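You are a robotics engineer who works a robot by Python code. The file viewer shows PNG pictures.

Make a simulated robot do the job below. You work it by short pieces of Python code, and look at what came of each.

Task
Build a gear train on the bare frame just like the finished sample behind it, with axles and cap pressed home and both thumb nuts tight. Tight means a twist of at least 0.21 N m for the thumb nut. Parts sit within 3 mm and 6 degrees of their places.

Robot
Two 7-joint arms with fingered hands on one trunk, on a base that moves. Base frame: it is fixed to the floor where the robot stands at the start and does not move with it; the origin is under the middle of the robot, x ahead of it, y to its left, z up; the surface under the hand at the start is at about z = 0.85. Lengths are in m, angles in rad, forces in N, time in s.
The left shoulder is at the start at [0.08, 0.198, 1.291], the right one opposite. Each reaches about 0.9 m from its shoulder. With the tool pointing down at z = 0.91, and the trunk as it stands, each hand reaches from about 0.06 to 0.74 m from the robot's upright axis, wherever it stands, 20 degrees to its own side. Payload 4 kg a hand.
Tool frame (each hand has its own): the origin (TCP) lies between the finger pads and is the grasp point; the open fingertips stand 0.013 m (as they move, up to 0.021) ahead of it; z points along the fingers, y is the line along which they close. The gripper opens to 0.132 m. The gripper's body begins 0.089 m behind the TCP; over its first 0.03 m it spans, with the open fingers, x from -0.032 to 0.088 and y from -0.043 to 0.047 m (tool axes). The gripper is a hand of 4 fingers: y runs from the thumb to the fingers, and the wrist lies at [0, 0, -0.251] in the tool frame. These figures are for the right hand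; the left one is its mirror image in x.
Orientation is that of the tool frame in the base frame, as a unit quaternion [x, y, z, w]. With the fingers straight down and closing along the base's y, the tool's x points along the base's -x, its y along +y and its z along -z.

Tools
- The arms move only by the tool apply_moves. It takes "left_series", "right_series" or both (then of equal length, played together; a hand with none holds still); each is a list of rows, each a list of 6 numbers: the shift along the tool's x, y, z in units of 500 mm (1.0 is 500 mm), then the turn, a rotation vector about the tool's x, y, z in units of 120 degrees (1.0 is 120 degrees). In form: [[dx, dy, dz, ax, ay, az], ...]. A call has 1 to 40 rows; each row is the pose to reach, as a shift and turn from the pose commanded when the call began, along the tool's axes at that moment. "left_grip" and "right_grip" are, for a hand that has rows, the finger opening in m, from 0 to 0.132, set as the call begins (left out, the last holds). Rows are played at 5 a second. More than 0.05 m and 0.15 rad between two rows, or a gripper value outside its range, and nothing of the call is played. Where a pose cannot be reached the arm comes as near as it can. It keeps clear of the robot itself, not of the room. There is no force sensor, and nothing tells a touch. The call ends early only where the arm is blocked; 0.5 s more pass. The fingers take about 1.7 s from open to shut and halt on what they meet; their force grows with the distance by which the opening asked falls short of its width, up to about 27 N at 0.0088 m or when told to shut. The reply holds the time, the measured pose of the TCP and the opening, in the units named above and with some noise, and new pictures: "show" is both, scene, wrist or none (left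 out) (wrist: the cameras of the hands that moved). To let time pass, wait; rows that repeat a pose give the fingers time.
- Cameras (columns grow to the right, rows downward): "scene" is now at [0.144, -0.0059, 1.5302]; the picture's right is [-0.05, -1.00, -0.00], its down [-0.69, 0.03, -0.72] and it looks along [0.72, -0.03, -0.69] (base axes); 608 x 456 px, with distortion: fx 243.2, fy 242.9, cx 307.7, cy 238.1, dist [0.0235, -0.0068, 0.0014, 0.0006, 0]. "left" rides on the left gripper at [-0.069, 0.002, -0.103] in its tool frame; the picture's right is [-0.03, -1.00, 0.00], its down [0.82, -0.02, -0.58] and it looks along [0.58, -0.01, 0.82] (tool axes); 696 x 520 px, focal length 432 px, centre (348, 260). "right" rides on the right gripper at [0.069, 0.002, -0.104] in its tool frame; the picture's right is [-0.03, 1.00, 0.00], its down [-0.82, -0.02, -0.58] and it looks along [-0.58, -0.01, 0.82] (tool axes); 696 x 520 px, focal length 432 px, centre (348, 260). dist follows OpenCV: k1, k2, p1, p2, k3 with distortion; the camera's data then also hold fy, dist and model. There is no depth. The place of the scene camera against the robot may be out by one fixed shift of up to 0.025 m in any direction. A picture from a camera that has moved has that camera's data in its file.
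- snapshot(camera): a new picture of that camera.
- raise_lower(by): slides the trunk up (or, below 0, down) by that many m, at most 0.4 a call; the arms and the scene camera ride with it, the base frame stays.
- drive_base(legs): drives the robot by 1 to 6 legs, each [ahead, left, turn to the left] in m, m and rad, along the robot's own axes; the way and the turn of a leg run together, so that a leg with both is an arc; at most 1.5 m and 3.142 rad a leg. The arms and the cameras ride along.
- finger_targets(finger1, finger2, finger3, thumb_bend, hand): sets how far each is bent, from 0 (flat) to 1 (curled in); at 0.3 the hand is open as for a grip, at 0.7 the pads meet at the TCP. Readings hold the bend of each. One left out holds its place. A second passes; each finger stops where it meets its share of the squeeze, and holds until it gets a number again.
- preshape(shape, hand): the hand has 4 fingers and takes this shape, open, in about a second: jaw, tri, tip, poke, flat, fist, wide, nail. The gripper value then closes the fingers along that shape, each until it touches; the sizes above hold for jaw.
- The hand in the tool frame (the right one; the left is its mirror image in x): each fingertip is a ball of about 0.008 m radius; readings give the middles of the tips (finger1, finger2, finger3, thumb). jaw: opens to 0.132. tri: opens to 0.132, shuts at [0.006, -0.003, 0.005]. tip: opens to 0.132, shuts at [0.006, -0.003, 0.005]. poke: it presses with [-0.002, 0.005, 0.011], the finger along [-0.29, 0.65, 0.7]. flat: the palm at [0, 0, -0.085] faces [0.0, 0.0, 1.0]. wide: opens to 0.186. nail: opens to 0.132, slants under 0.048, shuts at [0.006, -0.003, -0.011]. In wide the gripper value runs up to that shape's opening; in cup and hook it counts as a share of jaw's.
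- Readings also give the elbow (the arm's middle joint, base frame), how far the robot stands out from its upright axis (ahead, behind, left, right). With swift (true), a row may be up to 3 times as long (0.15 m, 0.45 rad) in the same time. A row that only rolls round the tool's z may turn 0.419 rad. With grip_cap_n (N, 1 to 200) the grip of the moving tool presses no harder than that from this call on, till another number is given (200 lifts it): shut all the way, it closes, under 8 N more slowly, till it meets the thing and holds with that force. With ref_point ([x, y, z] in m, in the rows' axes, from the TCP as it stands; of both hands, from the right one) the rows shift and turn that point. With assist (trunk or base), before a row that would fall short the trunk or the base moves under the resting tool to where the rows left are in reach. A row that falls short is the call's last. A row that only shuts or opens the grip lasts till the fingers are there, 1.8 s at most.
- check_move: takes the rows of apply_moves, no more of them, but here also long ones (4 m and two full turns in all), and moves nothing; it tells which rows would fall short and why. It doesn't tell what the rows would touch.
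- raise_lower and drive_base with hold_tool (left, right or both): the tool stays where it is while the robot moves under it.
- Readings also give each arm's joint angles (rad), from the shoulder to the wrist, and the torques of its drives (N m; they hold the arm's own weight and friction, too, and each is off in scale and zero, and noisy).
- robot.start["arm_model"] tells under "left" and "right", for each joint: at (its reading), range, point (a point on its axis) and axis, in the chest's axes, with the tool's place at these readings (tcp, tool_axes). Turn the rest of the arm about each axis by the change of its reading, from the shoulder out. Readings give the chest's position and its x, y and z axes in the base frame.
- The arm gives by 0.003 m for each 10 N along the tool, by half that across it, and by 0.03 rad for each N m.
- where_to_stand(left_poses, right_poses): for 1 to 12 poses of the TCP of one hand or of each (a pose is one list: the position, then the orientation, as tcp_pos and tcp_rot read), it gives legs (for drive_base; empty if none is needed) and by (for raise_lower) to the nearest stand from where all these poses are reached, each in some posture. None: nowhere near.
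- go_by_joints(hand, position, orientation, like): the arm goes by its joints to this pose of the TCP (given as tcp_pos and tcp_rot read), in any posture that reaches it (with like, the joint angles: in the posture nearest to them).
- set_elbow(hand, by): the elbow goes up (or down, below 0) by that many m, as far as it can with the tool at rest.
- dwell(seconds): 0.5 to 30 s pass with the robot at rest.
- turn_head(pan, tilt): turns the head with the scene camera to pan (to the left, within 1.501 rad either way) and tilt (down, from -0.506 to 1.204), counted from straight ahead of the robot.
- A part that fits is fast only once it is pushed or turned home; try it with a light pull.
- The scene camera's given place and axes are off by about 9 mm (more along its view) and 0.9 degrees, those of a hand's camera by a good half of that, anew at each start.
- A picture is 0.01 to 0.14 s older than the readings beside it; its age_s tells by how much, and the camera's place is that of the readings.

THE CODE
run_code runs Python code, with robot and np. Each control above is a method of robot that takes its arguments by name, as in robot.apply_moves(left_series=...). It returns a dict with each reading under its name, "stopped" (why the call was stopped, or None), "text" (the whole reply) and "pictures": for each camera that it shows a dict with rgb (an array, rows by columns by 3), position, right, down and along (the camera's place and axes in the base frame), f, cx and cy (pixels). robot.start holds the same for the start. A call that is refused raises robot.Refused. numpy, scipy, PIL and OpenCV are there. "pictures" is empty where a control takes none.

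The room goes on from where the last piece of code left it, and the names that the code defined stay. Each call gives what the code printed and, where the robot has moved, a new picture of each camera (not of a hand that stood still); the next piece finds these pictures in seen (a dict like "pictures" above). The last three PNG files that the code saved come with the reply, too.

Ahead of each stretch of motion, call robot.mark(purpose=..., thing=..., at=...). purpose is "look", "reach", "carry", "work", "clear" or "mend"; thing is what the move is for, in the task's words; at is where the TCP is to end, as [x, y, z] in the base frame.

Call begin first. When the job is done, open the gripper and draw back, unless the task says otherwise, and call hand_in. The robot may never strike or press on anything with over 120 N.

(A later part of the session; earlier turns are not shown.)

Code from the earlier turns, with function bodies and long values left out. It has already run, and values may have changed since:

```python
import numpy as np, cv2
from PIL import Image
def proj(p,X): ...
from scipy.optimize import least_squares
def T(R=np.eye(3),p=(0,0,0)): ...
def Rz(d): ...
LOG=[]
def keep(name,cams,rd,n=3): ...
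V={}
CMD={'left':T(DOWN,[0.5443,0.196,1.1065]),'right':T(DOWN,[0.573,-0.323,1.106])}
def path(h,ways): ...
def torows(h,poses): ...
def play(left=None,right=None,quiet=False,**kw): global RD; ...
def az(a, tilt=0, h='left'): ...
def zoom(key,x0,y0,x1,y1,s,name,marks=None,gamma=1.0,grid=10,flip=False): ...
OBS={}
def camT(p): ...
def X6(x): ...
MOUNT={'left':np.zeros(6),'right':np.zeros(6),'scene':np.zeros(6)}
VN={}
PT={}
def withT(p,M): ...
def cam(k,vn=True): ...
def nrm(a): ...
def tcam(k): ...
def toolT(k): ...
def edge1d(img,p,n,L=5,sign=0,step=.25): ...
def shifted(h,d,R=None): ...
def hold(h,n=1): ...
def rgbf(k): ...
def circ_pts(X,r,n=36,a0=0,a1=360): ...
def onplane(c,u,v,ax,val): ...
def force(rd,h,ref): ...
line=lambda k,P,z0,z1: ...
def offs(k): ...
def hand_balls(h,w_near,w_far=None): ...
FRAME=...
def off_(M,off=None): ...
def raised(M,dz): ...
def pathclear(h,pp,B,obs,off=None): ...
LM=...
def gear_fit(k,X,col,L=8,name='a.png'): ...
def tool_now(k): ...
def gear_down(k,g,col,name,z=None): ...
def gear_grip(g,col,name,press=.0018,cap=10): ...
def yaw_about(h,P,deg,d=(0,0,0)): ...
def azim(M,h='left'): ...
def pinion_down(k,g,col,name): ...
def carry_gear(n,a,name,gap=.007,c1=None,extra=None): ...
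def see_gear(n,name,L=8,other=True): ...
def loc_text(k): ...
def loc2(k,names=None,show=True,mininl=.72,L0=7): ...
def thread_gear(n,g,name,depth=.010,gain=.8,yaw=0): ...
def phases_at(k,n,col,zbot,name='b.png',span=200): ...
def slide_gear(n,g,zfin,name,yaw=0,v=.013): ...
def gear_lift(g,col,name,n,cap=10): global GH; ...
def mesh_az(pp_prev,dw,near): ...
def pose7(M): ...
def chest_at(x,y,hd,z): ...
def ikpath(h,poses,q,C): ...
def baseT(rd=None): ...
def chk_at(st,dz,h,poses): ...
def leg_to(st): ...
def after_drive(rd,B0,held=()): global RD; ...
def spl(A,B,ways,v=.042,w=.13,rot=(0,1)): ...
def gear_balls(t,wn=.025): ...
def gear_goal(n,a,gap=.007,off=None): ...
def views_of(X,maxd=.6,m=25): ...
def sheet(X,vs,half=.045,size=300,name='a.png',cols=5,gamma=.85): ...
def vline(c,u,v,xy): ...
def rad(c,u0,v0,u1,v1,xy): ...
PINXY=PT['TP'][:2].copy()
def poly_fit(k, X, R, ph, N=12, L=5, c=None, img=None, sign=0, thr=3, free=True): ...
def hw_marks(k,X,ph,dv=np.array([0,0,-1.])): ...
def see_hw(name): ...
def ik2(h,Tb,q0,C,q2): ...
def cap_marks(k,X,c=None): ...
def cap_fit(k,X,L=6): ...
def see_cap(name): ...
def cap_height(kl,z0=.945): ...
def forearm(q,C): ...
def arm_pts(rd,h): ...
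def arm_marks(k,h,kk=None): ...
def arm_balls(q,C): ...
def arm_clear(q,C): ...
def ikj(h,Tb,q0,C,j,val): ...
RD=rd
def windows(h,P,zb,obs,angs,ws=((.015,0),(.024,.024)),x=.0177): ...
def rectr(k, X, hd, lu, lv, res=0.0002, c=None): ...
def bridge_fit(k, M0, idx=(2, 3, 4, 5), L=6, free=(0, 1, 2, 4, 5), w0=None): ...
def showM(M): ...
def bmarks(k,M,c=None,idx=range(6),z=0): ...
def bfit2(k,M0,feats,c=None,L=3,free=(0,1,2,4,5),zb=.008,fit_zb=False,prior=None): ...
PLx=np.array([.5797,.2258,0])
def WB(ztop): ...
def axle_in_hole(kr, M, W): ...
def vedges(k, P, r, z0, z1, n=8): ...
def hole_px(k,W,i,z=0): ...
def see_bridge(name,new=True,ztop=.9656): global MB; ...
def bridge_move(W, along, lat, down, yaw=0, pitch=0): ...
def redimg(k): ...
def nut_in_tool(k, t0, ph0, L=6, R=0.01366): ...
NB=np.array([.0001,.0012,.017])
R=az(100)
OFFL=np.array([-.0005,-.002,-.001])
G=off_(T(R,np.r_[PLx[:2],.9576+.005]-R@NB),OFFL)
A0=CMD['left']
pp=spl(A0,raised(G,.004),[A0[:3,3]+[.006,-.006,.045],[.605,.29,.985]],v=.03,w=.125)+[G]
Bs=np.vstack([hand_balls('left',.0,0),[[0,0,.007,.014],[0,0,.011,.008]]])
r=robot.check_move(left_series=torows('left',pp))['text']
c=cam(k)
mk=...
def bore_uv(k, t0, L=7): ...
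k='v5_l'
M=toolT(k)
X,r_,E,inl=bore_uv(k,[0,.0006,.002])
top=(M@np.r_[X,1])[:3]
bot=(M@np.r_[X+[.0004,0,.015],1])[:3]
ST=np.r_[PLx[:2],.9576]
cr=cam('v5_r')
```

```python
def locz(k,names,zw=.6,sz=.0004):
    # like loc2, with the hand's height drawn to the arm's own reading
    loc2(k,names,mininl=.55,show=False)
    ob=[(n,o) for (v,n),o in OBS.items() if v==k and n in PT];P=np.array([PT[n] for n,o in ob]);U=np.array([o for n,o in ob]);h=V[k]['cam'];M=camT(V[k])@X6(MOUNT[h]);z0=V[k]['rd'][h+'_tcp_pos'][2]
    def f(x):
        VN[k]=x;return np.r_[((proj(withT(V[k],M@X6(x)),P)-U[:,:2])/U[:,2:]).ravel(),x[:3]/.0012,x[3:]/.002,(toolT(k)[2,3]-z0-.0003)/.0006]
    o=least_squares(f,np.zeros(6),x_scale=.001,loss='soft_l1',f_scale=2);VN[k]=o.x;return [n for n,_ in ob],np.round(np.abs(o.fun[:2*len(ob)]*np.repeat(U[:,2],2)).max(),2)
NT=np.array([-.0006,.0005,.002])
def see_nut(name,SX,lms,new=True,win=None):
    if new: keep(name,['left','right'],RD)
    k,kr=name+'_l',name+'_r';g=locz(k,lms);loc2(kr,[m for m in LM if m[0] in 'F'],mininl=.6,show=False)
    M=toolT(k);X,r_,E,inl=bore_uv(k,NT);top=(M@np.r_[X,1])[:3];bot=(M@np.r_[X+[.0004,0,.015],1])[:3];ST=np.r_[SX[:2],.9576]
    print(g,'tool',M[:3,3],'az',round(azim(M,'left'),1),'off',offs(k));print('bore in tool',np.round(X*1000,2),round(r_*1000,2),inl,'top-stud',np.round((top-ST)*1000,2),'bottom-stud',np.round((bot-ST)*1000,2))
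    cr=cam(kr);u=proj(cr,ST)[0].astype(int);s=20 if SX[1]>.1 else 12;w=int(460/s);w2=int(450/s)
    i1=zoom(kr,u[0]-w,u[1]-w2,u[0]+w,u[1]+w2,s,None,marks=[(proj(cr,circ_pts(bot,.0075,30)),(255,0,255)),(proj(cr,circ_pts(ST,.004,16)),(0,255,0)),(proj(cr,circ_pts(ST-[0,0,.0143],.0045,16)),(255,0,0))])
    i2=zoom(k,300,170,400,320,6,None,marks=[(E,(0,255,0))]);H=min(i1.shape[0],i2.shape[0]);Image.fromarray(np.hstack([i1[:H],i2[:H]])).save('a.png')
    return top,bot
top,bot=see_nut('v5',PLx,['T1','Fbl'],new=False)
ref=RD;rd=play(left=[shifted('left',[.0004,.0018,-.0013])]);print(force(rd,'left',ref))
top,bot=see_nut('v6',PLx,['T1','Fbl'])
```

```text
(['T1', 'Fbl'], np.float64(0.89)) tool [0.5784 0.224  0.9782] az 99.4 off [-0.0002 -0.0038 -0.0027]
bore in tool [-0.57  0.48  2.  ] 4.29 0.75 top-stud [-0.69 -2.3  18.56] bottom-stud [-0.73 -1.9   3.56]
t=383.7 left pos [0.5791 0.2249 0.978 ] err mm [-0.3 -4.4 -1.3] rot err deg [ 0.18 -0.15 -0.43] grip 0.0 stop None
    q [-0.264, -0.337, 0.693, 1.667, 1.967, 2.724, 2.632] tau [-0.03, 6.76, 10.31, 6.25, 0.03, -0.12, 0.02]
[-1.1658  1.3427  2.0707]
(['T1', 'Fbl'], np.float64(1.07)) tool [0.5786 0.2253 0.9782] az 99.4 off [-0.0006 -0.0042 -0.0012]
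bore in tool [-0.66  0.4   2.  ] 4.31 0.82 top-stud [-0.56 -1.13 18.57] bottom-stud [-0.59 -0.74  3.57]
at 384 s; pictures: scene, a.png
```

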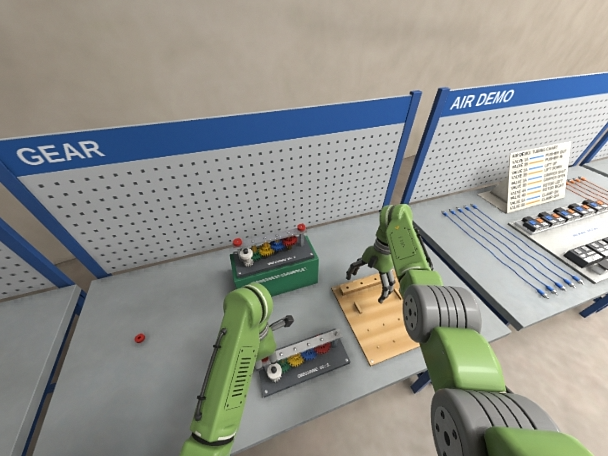

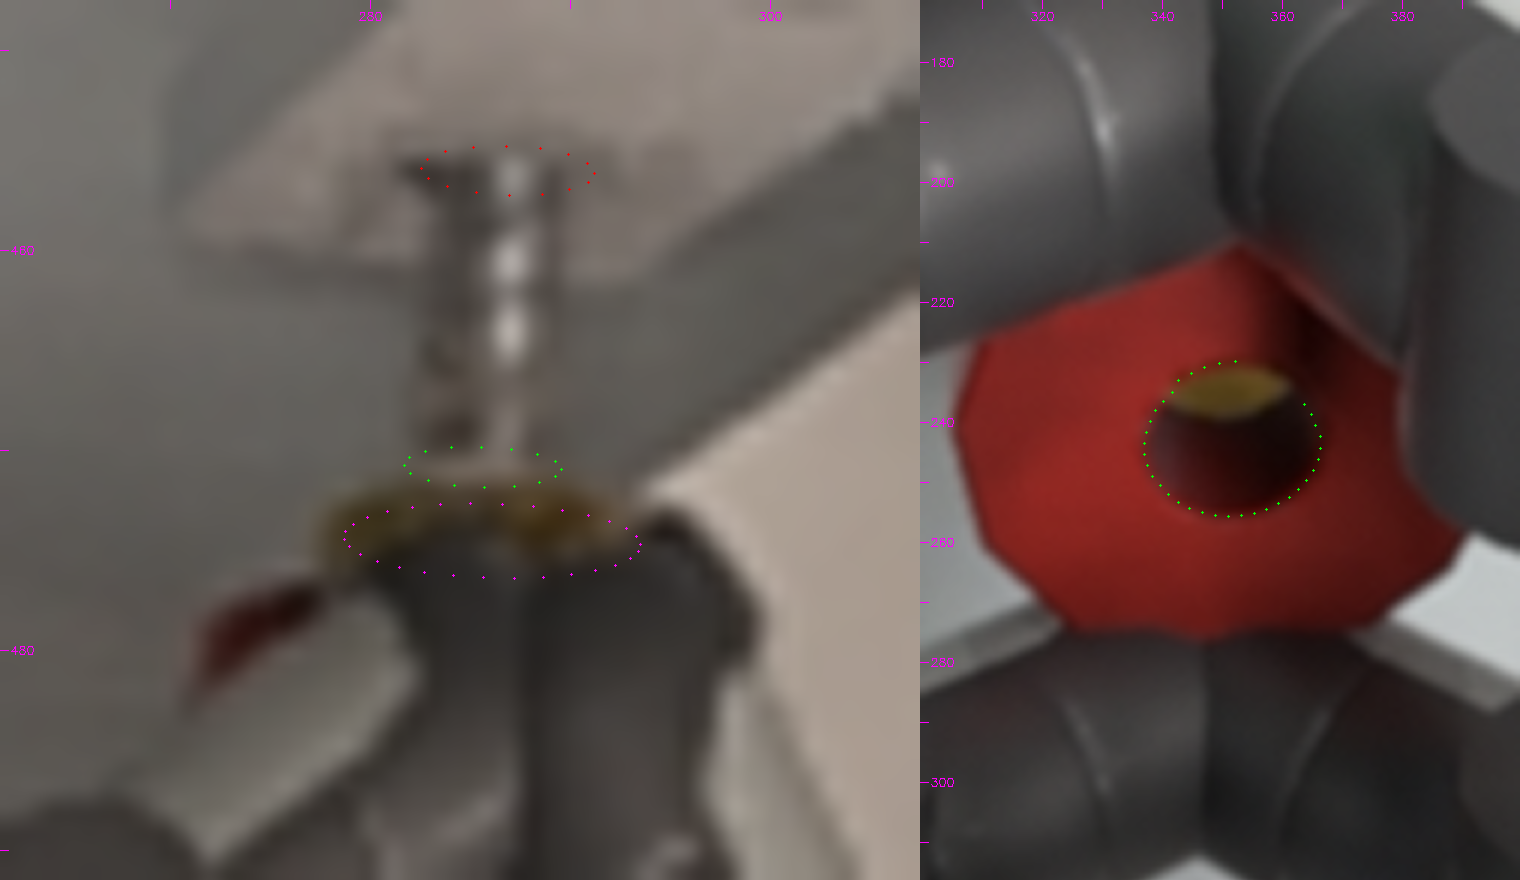

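```python
ref=RD;NT=np.array([-.0003,.0005,.0027]);rd=play(left=path('left',[(shifted('left',[0,.0004,-.006]),dict(n=3))]));print(force(rd,'left',ref),rd['left_fingertips'])
top,bot=see_nut('v7',PLx,['T1','Fbl'])
```

```text
t=384.8 left pos [0.5805 0.2261 0.9717] err mm [ 1.1 -3.6 -1.6] rot err deg [ 0.18 -0.15 -0.43] grip 0.0 stop None
    q [-0.26, -0.349, 0.702, 1.648, 2.021, 2.663, 2.684] tau [-0.52, 7.05, 10.65, 6.21, -0.14, -0.1, 0.01]
[-0.6889  0.9257  0.197 ] [[-0.0185, 0.0059, 0.0031], [0.0183, 0.0044, 0.0034], [0.018, -0.0035, 0.0051], [-0.02, -0.0018, 0.0051]]
(['T1', 'Fbl'], np.float64(1.25)) tool [0.5787 0.2264 0.9719] az 99.4 off [ 0.     -0.0034 -0.0015]
bore in tool [ 0.   -0.19  2.7 ] 4.24 0.93 top-stud [-1.14  0.56 11.59] bottom-stud [-1.17  0.98 -3.4 ]
at 385 s; pictures: scene, left, a.png
```

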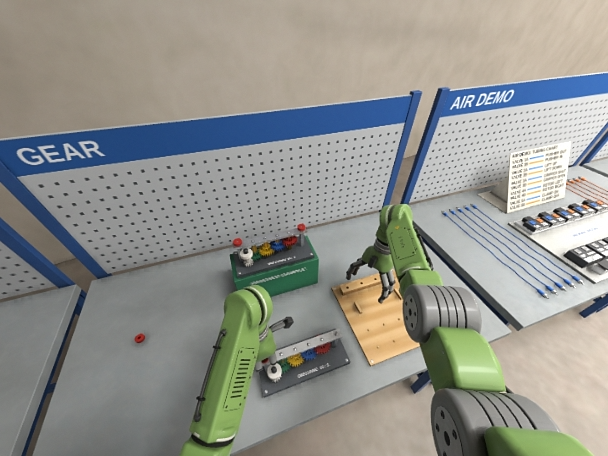

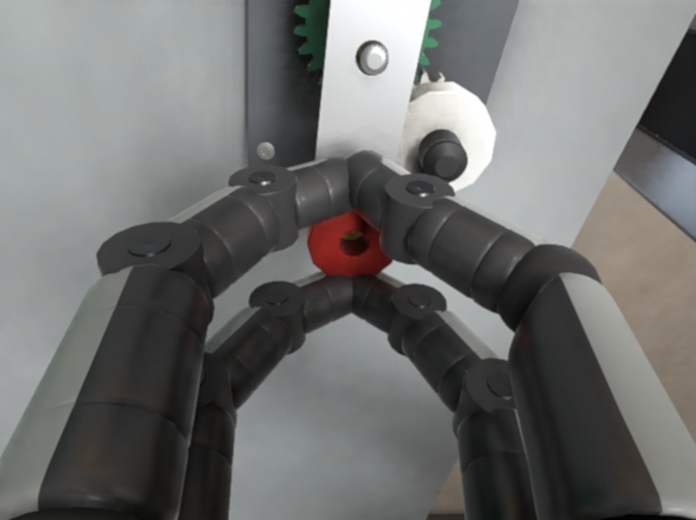

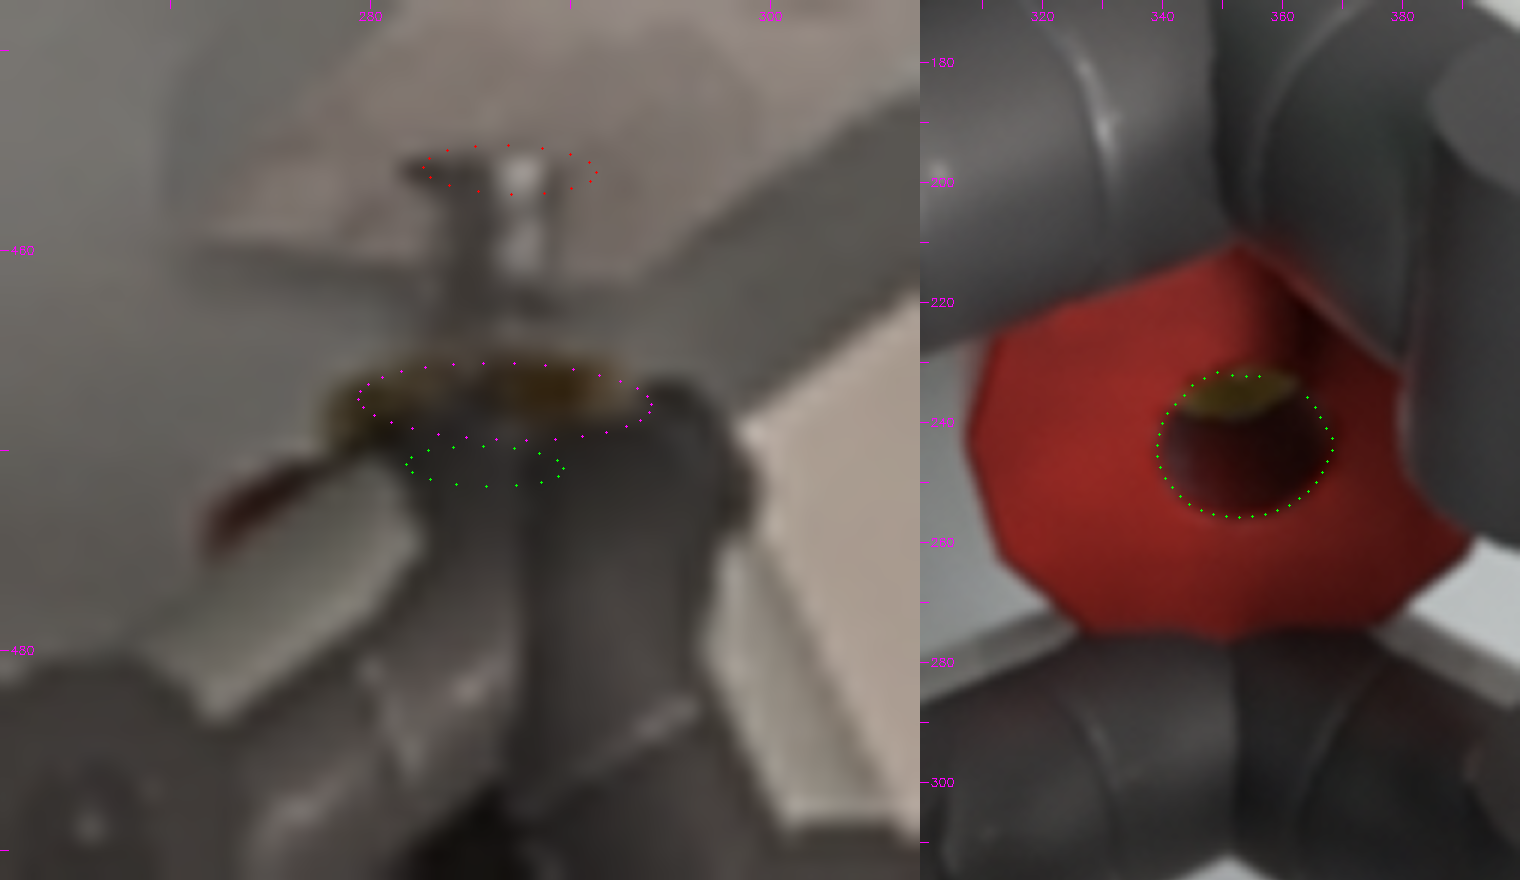

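```python
ref=RD;rd=play(left=path('left',[(shifted('left',[.0009,-.0002,-.001]),dict(n=1)),(shifted('left',[.0009,-.0002,-.004]),dict(n=2))]));print(force(rd,'left',ref),rd['left_fingertips'])
top,bot=see_nut('v8',PLx,['T1','Fbl'])
```

```text
t=385.9 left pos [0.5796 0.2256 0.9676] err mm [-0.7 -3.9 -1.7] rot err deg [ 0.18 -0.15 -0.43] grip 0.0 stop None
    q [-0.262, -0.337, 0.677, 1.651, 2.037, 2.642, 2.7] tau [-0.55, 7.34, 10.99, 6.37, 0.14, -0.18, 0.08]
[-0.402   0.4648 -0.3272] [[-0.0185, 0.0059, 0.0031], [0.0183, 0.0044, 0.0034], [0.018, -0.0035, 0.0051], [-0.02, -0.0018, 0.0051]]
(['T1', 'Fbl'], np.float64(0.99)) tool [0.5796 0.2262 0.9678] az 99.4 off [-0.0007 -0.0036 -0.0016]
bore in tool [ 0.06 -0.45  2.7 ] 4.25 0.82 top-stud [-0.57  0.35  7.53] bottom-stud [-0.62  0.74 -7.47]
at 386 s; pictures: scene, left, a.png
```

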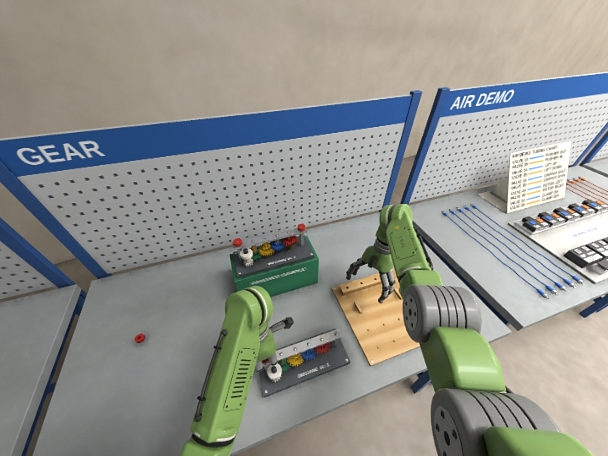

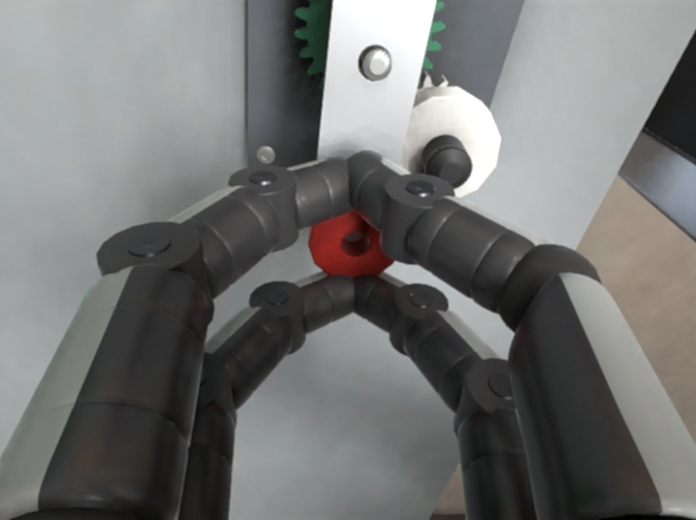

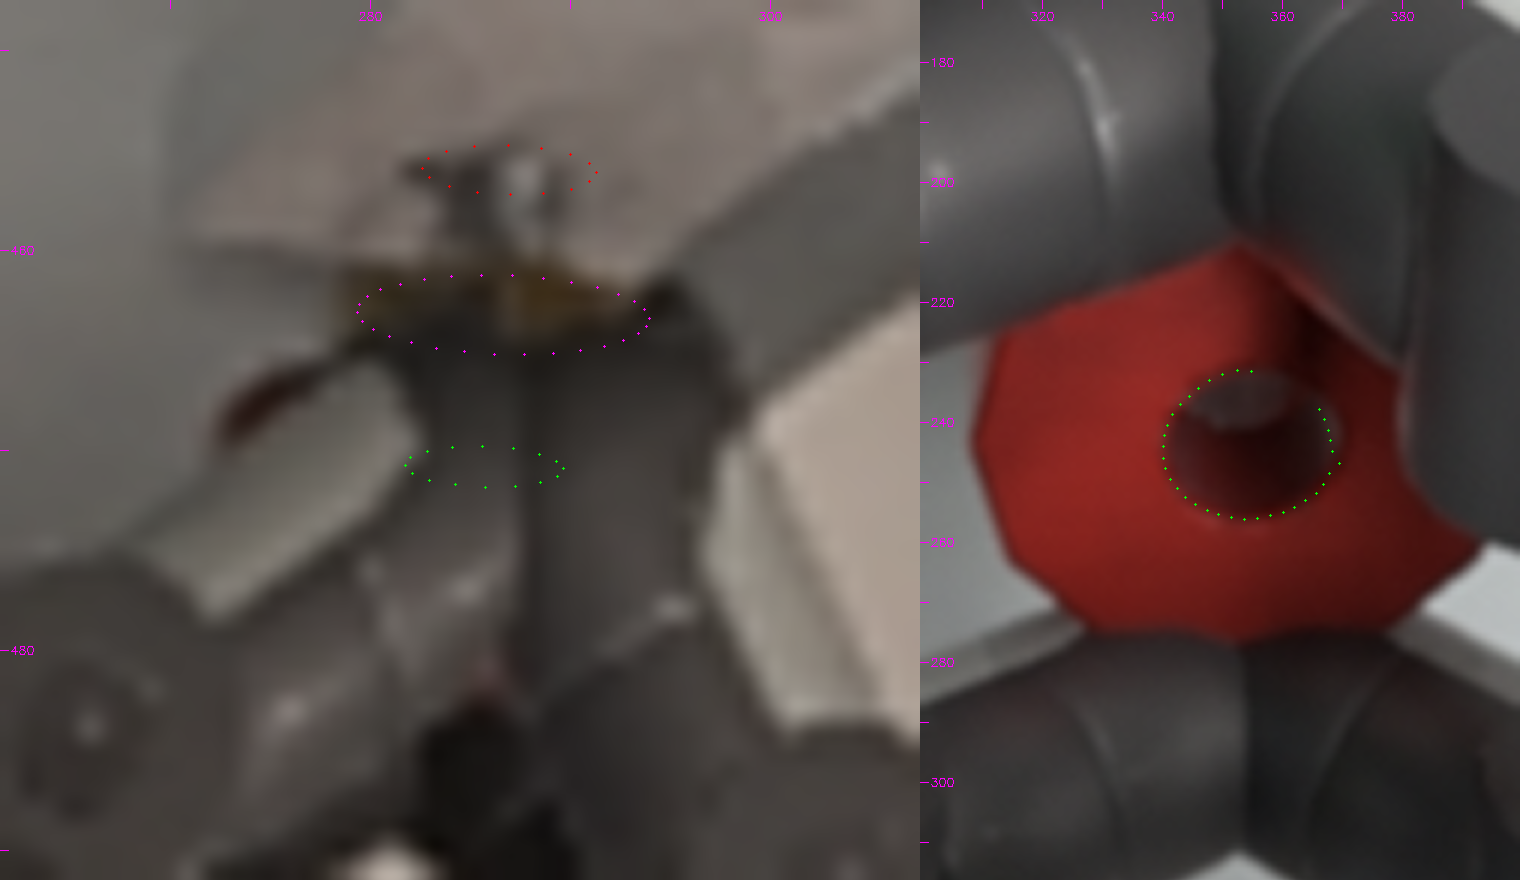

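```python
ref=RD;rd=play(left=path('left',[(shifted('left',[.0002,-.0001,-.005]),dict(n=3))]));print(force(rd,'left',ref),rd['left_fingertips'])
top,bot=see_nut('v9',PLx,['T1','Fbl'])
```

```text
t=386.8 left pos [0.5796 0.2261 0.966 ] err mm [-0.9 -3.3  1.7] rot err deg [ 0.09 -0.07 -0.27] grip 0.0 stop None
    q [-0.262, -0.33, 0.658, 1.66, 2.053, 2.625, 2.716] tau [-0.81, 6.32, 9.29, 5.17, 1.07, 0.19, 0.0]
[-0.6229  2.211   5.0076] [[-0.0185, 0.0059, 0.0031], [0.0174, 0.003, 0.0027], [0.018, -0.0035, 0.0051], [-0.0204, -0.0022, 0.0038]]
(['T1', 'Fbl'], np.float64(1.62)) tool [0.5795 0.2265 0.9661] az 99.5 off [-0.001  -0.0031  0.0018]
bore in tool [ 0.61 -0.19  2.7 ] 4.29 0.9 top-stud [-0.45  1.22  5.78] bottom-stud [-0.45  1.61 -9.22]
at 387 s; pictures: scene, a.png
```

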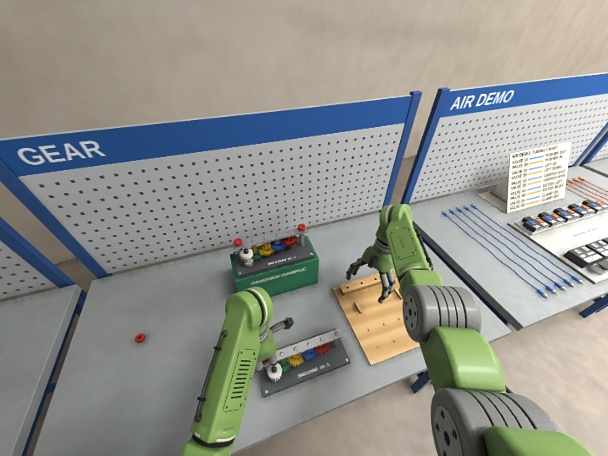

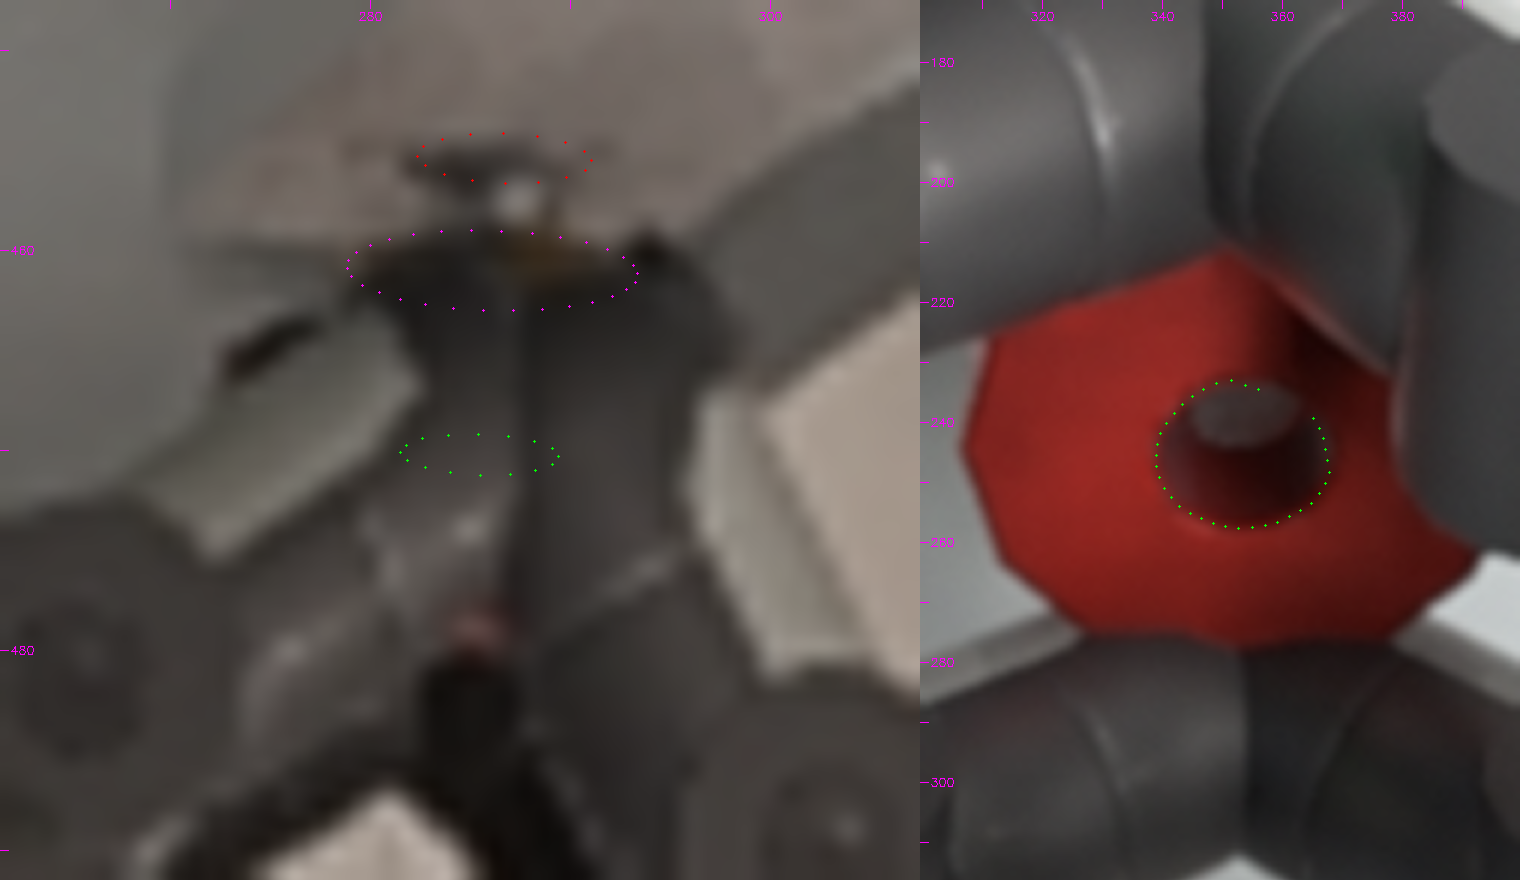

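```python
def roll(h,deg,step=20):
    n=int(np.ceil(abs(deg)/step));return [CMD[h]@T(Rz(deg*(i+1)/n)) for i in range(n)]
robot.mark(purpose='work',thing='thumb nut',at=list(CMD['left'][:3,3]))
REF0=LOG[-2];ref=RD
rd=play(left=roll('left',150));print(force(rd,'left',REF0),rd['left_fingertips'],[v for k_,v in rd.items() if 'allow' in k_])
NT=np.array([0,0,.002])
top,bot=see_nut('w1',PLx,['T1','T2','Fbl','Ffl'])
```

```text
t=389.0 left pos [0.579  0.2253 0.9641] err mm [-1.5 -4.1 -0.2] rot err deg [ 0.1  -0.05 -0.41] grip 0.0 stop None
    q [-0.258, -0.576, 1.105, 1.328, 2.262, 2.354, 0.3] tau [-0.82, 4.0, 9.77, 5.3, 0.43, 0.18, 0.05]
[ 7.1362 -1.612  -1.6604] [[-0.0176, 0.0058, 0.004], [0.0174, 0.003, 0.0027], [0.0168, -0.0043, 0.0052], [-0.0195, -0.0008, 0.0045]] [[3.491, -2.967]]
(['Fbl', 'Ffl'], np.float64(0.34)) tool [0.5799 0.2259 0.9647] az -50.5 off [-0.001  -0.0038  0.0002]
bore in tool [0.11 0.29 2.  ] 4.31 0.8 top-stud [ 0.04 -0.19  5.1 ] bottom-stud [ 0.3  -0.49 -9.9 ]
at 389 s; pictures: scene, left, a.png
```

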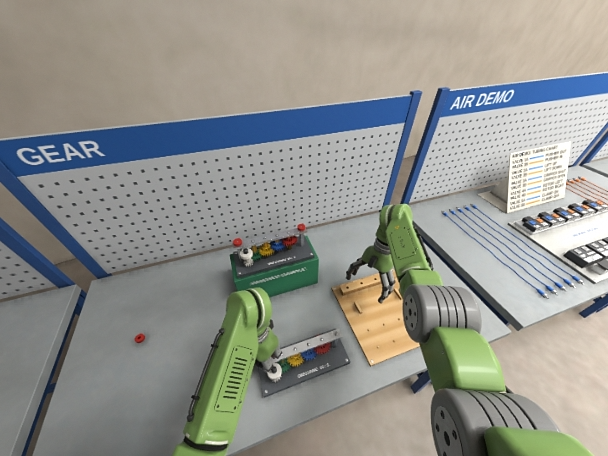

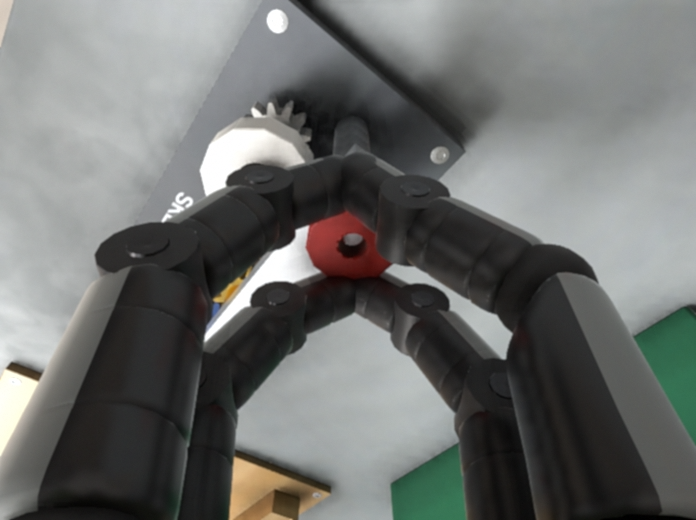

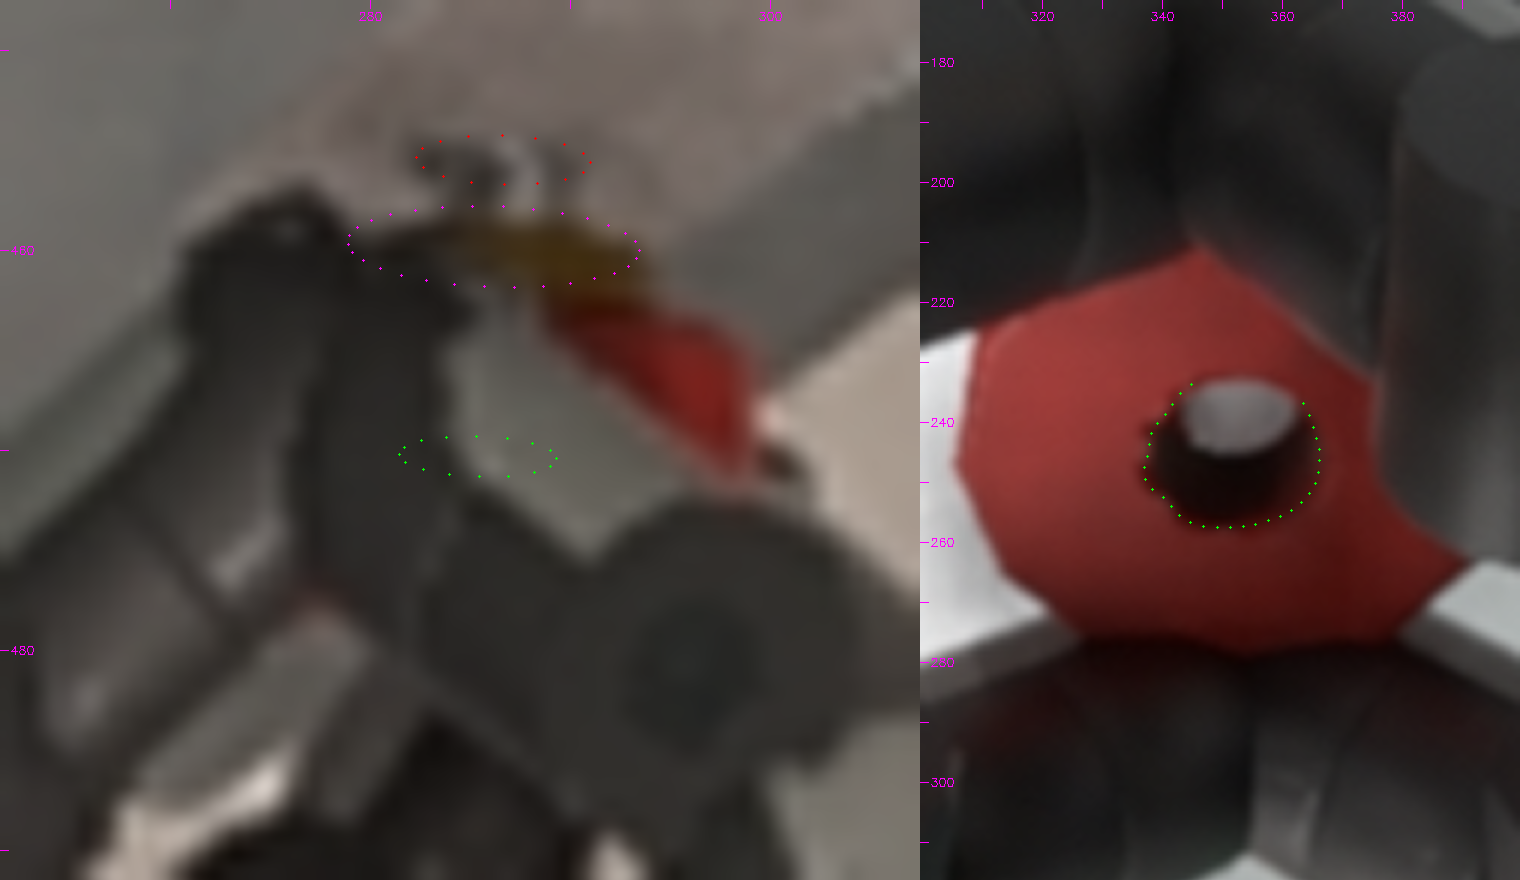

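```python
def screw(h,deg,dz,step=20):
    A=raised(CMD[h],-dz)@T(Rz(8*np.sign(deg)));rest=deg-8*np.sign(deg);n=int(np.ceil(abs(rest)/step))
    return [A]+[A@T(Rz(rest*(i+1)/n)) for i in range(n)]
rd=play(left=screw('left',180,.0015));print(rd['left_fingertips'],[v for k_,v in rd.items() if 'allow' in k_])
top,bot=see_nut('w2',PLx,['T1','T2','Fbl','Ffl'])
```

```text
t=391.3 left pos [0.5794 0.2254 0.9639] err mm [-1.1 -4.   1.1] rot err deg [-0.06  0.15 -0.16] grip 0.0 stop None
    q [-0.257, -0.778, 1.51, 0.97, 2.426, 2.101, -2.677] tau [0.89, 5.64, 11.26, 5.94, -0.3, -0.87, 0.01]
[[-0.0179, 0.0076, 0.0052], [0.0174, 0.003, 0.0027], [0.0168, -0.0043, 0.0052], [-0.0197, 0.002, 0.0033]] [[0.349, -6.109]]
(['T1', 'Fbl'], np.float64(0.25)) tool [0.579  0.2249 0.964 ] az 129.7 off [-0.0014 -0.0043  0.0011]
bore in tool [0.27 0.75 2.  ] 4.41 0.78 top-stud [-0.32 -0.2   4.36] bottom-stud [ -0.61   0.1  -10.64]
at 391 s; pictures: scene, left, a.png
```

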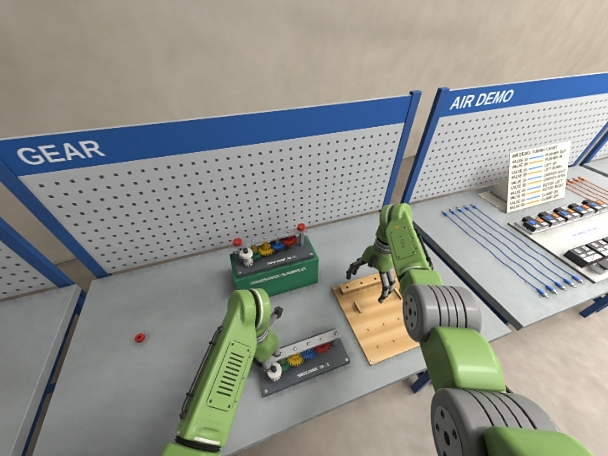

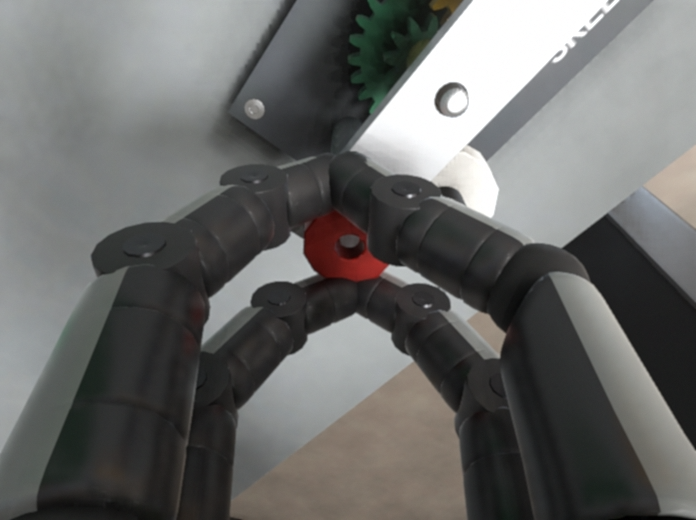

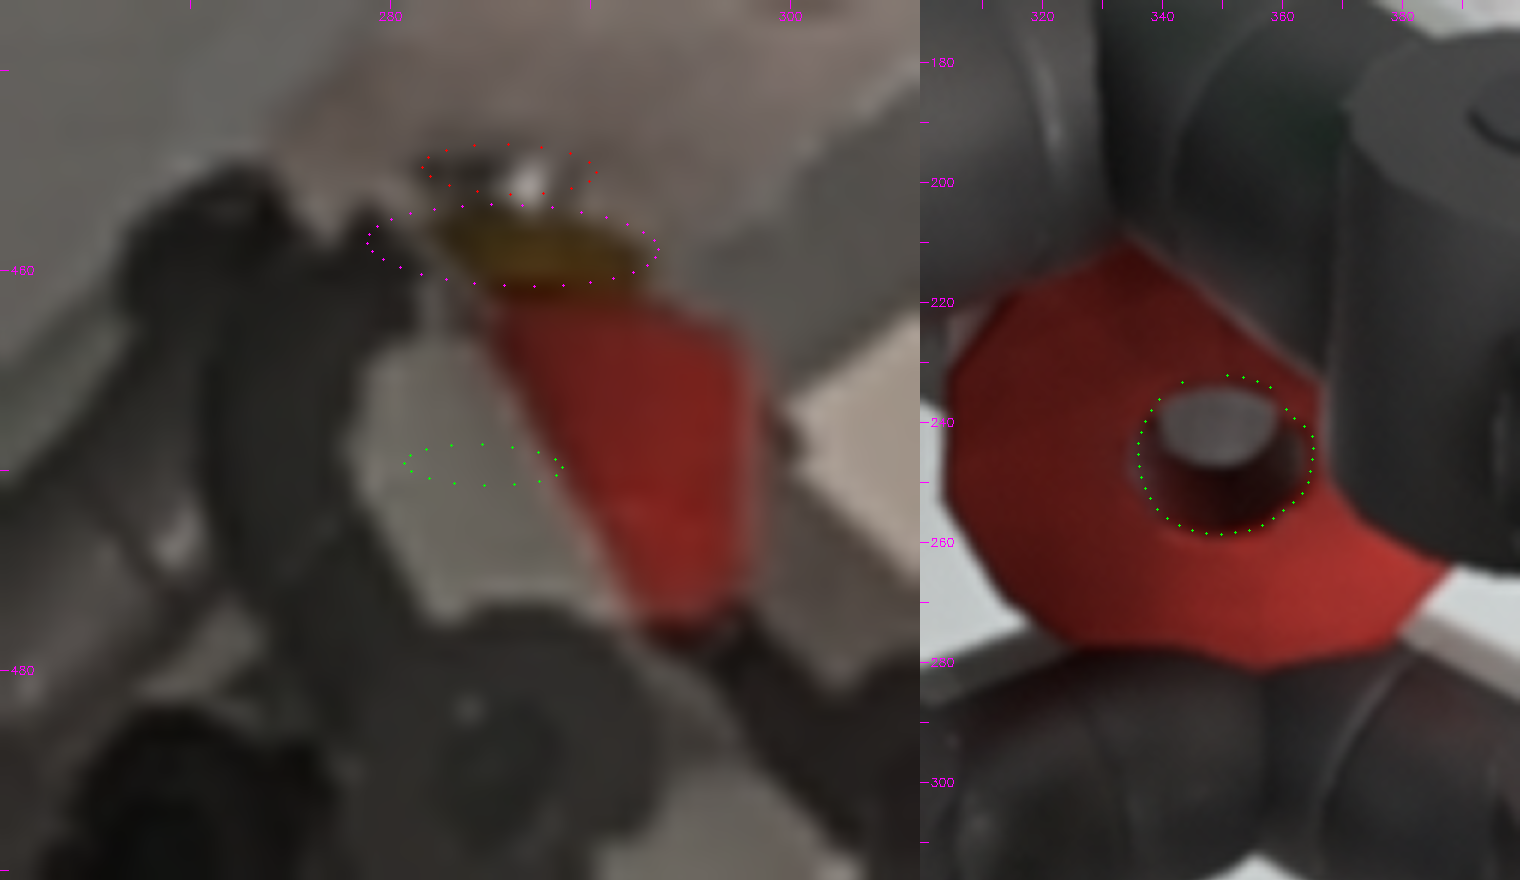

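```python
rd=play(left=hold('left',1)+roll('left',-330,22),left_grip=.02);print(rd['left_fingertips'],[v for k_,v in rd.items() if 'allow' in k_])
NT=np.array([0,0,-.0005])
top,bot=see_nut('w3',PLx,['T1','T2','Fbl','Ffl'])
x,E,inl=nut_in_tool('w3_l',NT,0,L=8);print(x,inl)
```

```text
t=395.7 left pos [0.5804 0.2266 0.9619] err mm [-0.1 -2.8 -0.9] rot err deg [ 0.25 -0.06 -0.02] grip 0.0205 stop None
    q [-0.257, -0.264, 0.529, 1.744, 2.007, 2.679, 2.672] tau [-0.57, 7.23, 10.07, 5.94, 0.1, -0.21, 0.08]
[[-0.0183, 0.0185, 0.0051], [0.0186, 0.0182, 0.0054], [0.0177, -0.0187, 0.0049], [-0.0186, -0.0182, 0.005]] [[6.109, -0.349]]
(['T1', 'Fbl'], np.float64(1.17)) tool [0.5801 0.2272 0.9623] az 99.9 off [-0.0003 -0.0025 -0.0006]
bore in tool [-0.18 -0.81 -0.5 ] 4.32 1.0 top-stud [-0.34  1.04  5.23] bottom-stud [-0.37  1.4  -9.77]
[ 0.0007 -0.0008  0.0019  9.699  -0.5895  1.4492] 0.87
at 396 s; pictures: scene, left, a.png
```

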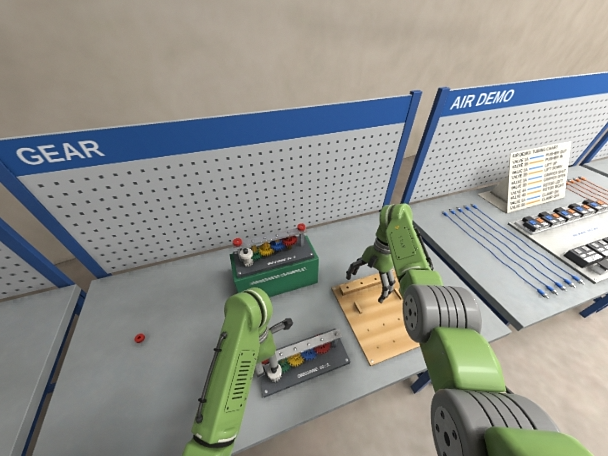

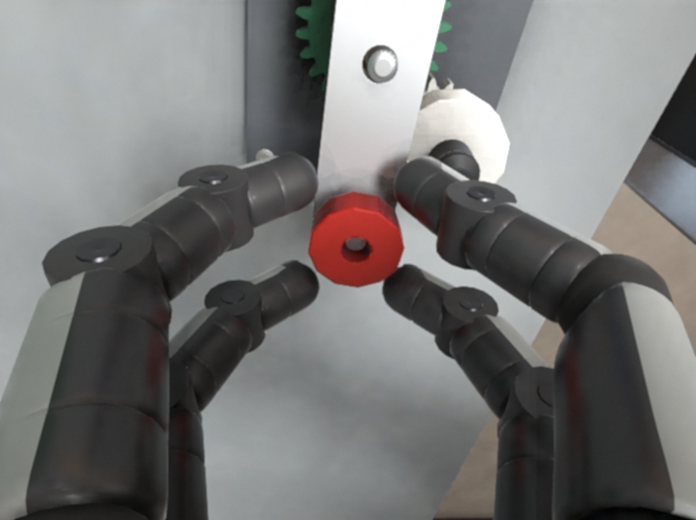

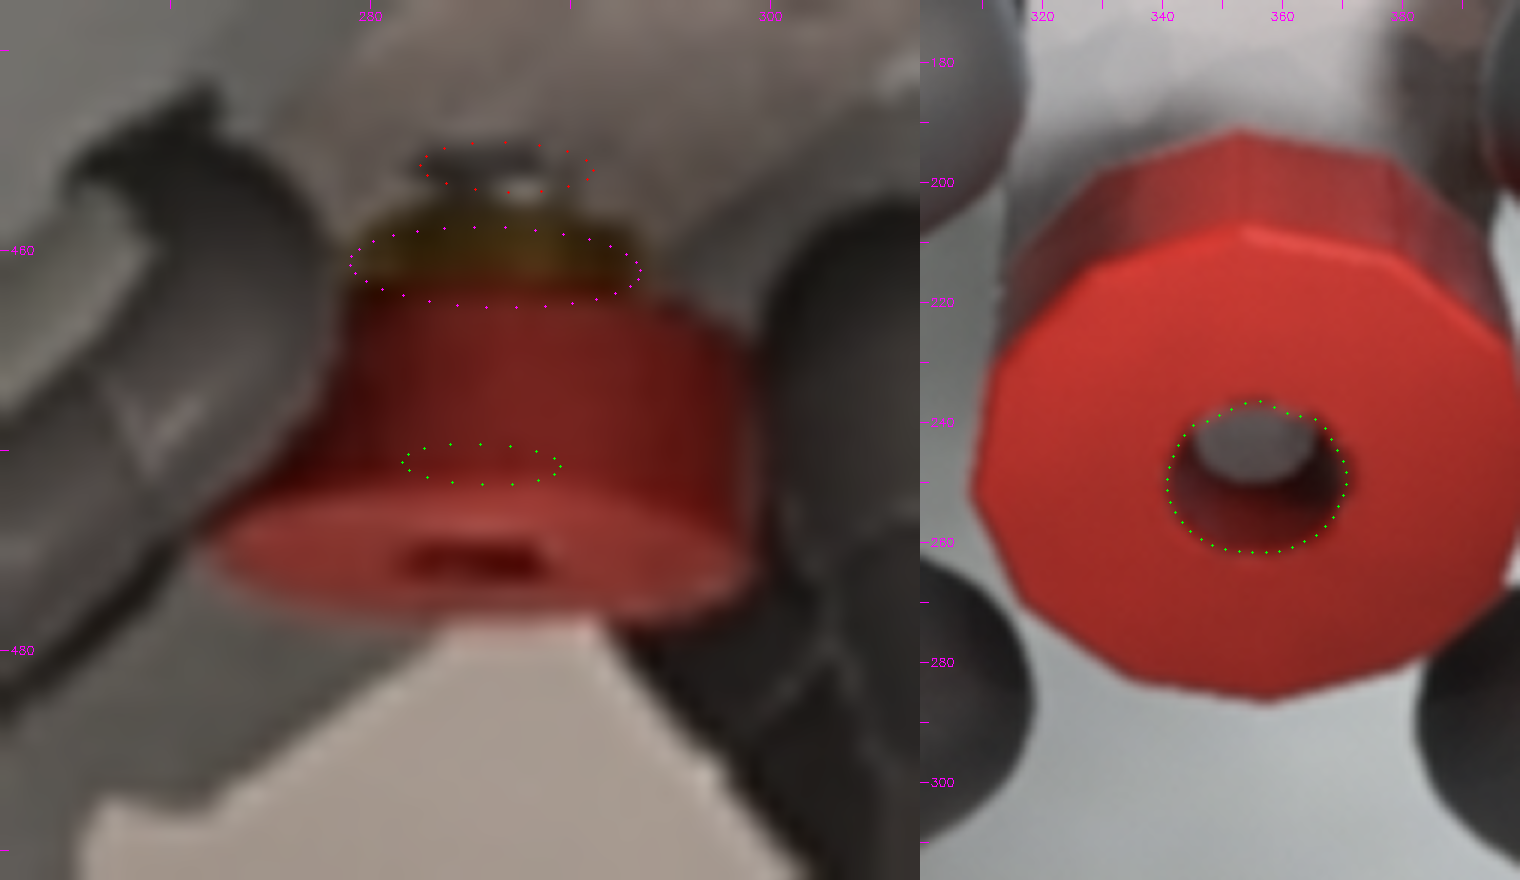

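```python
rd=play(left=[shifted('left',[0,-.0005,-.0005])],left_grip=0.0,quiet=True)
rd=play(left=roll('left',330,22));print(rd['left_fingertips'],[v for k_,v in rd.items() if 'allow' in k_])
NT=np.array([0,0,.001])
top,bot=see_nut('w4',PLx,['T1','T2','Fbl','Ffl'])
```

```text
t=400.5 left pos [0.5806 0.2259 0.9604] err mm [ 0.1 -3.  -1.9] rot err deg [ 0.31 -0.15 -0.57] grip 0.0 stop None
    q [-0.264, -0.773, 1.485, 0.986, 2.419, 2.098, -2.674] tau [-1.59, 6.85, 15.51, 7.78, 0.75, -0.14, 0.0]
[[-0.0177, 0.0059, 0.0058], [0.0181, 0.0, 0.0033], [0.0184, -0.0063, 0.0033], [-0.0193, 0.0, 0.0024]] [[0.349, -6.109]]
(['T1', 'Fbl'], np.float64(0.9)) tool [0.5803 0.2259 0.9604] az 129.5 off [-0.0001 -0.003  -0.0019]
bore in tool [ 1.38 -0.62  1.  ] 4.35 0.82 top-stud [-0.8   0.81  1.83] bottom-stud [ -1.03   1.24 -13.17]
at 400 s; pictures: scene, left, a.png
```

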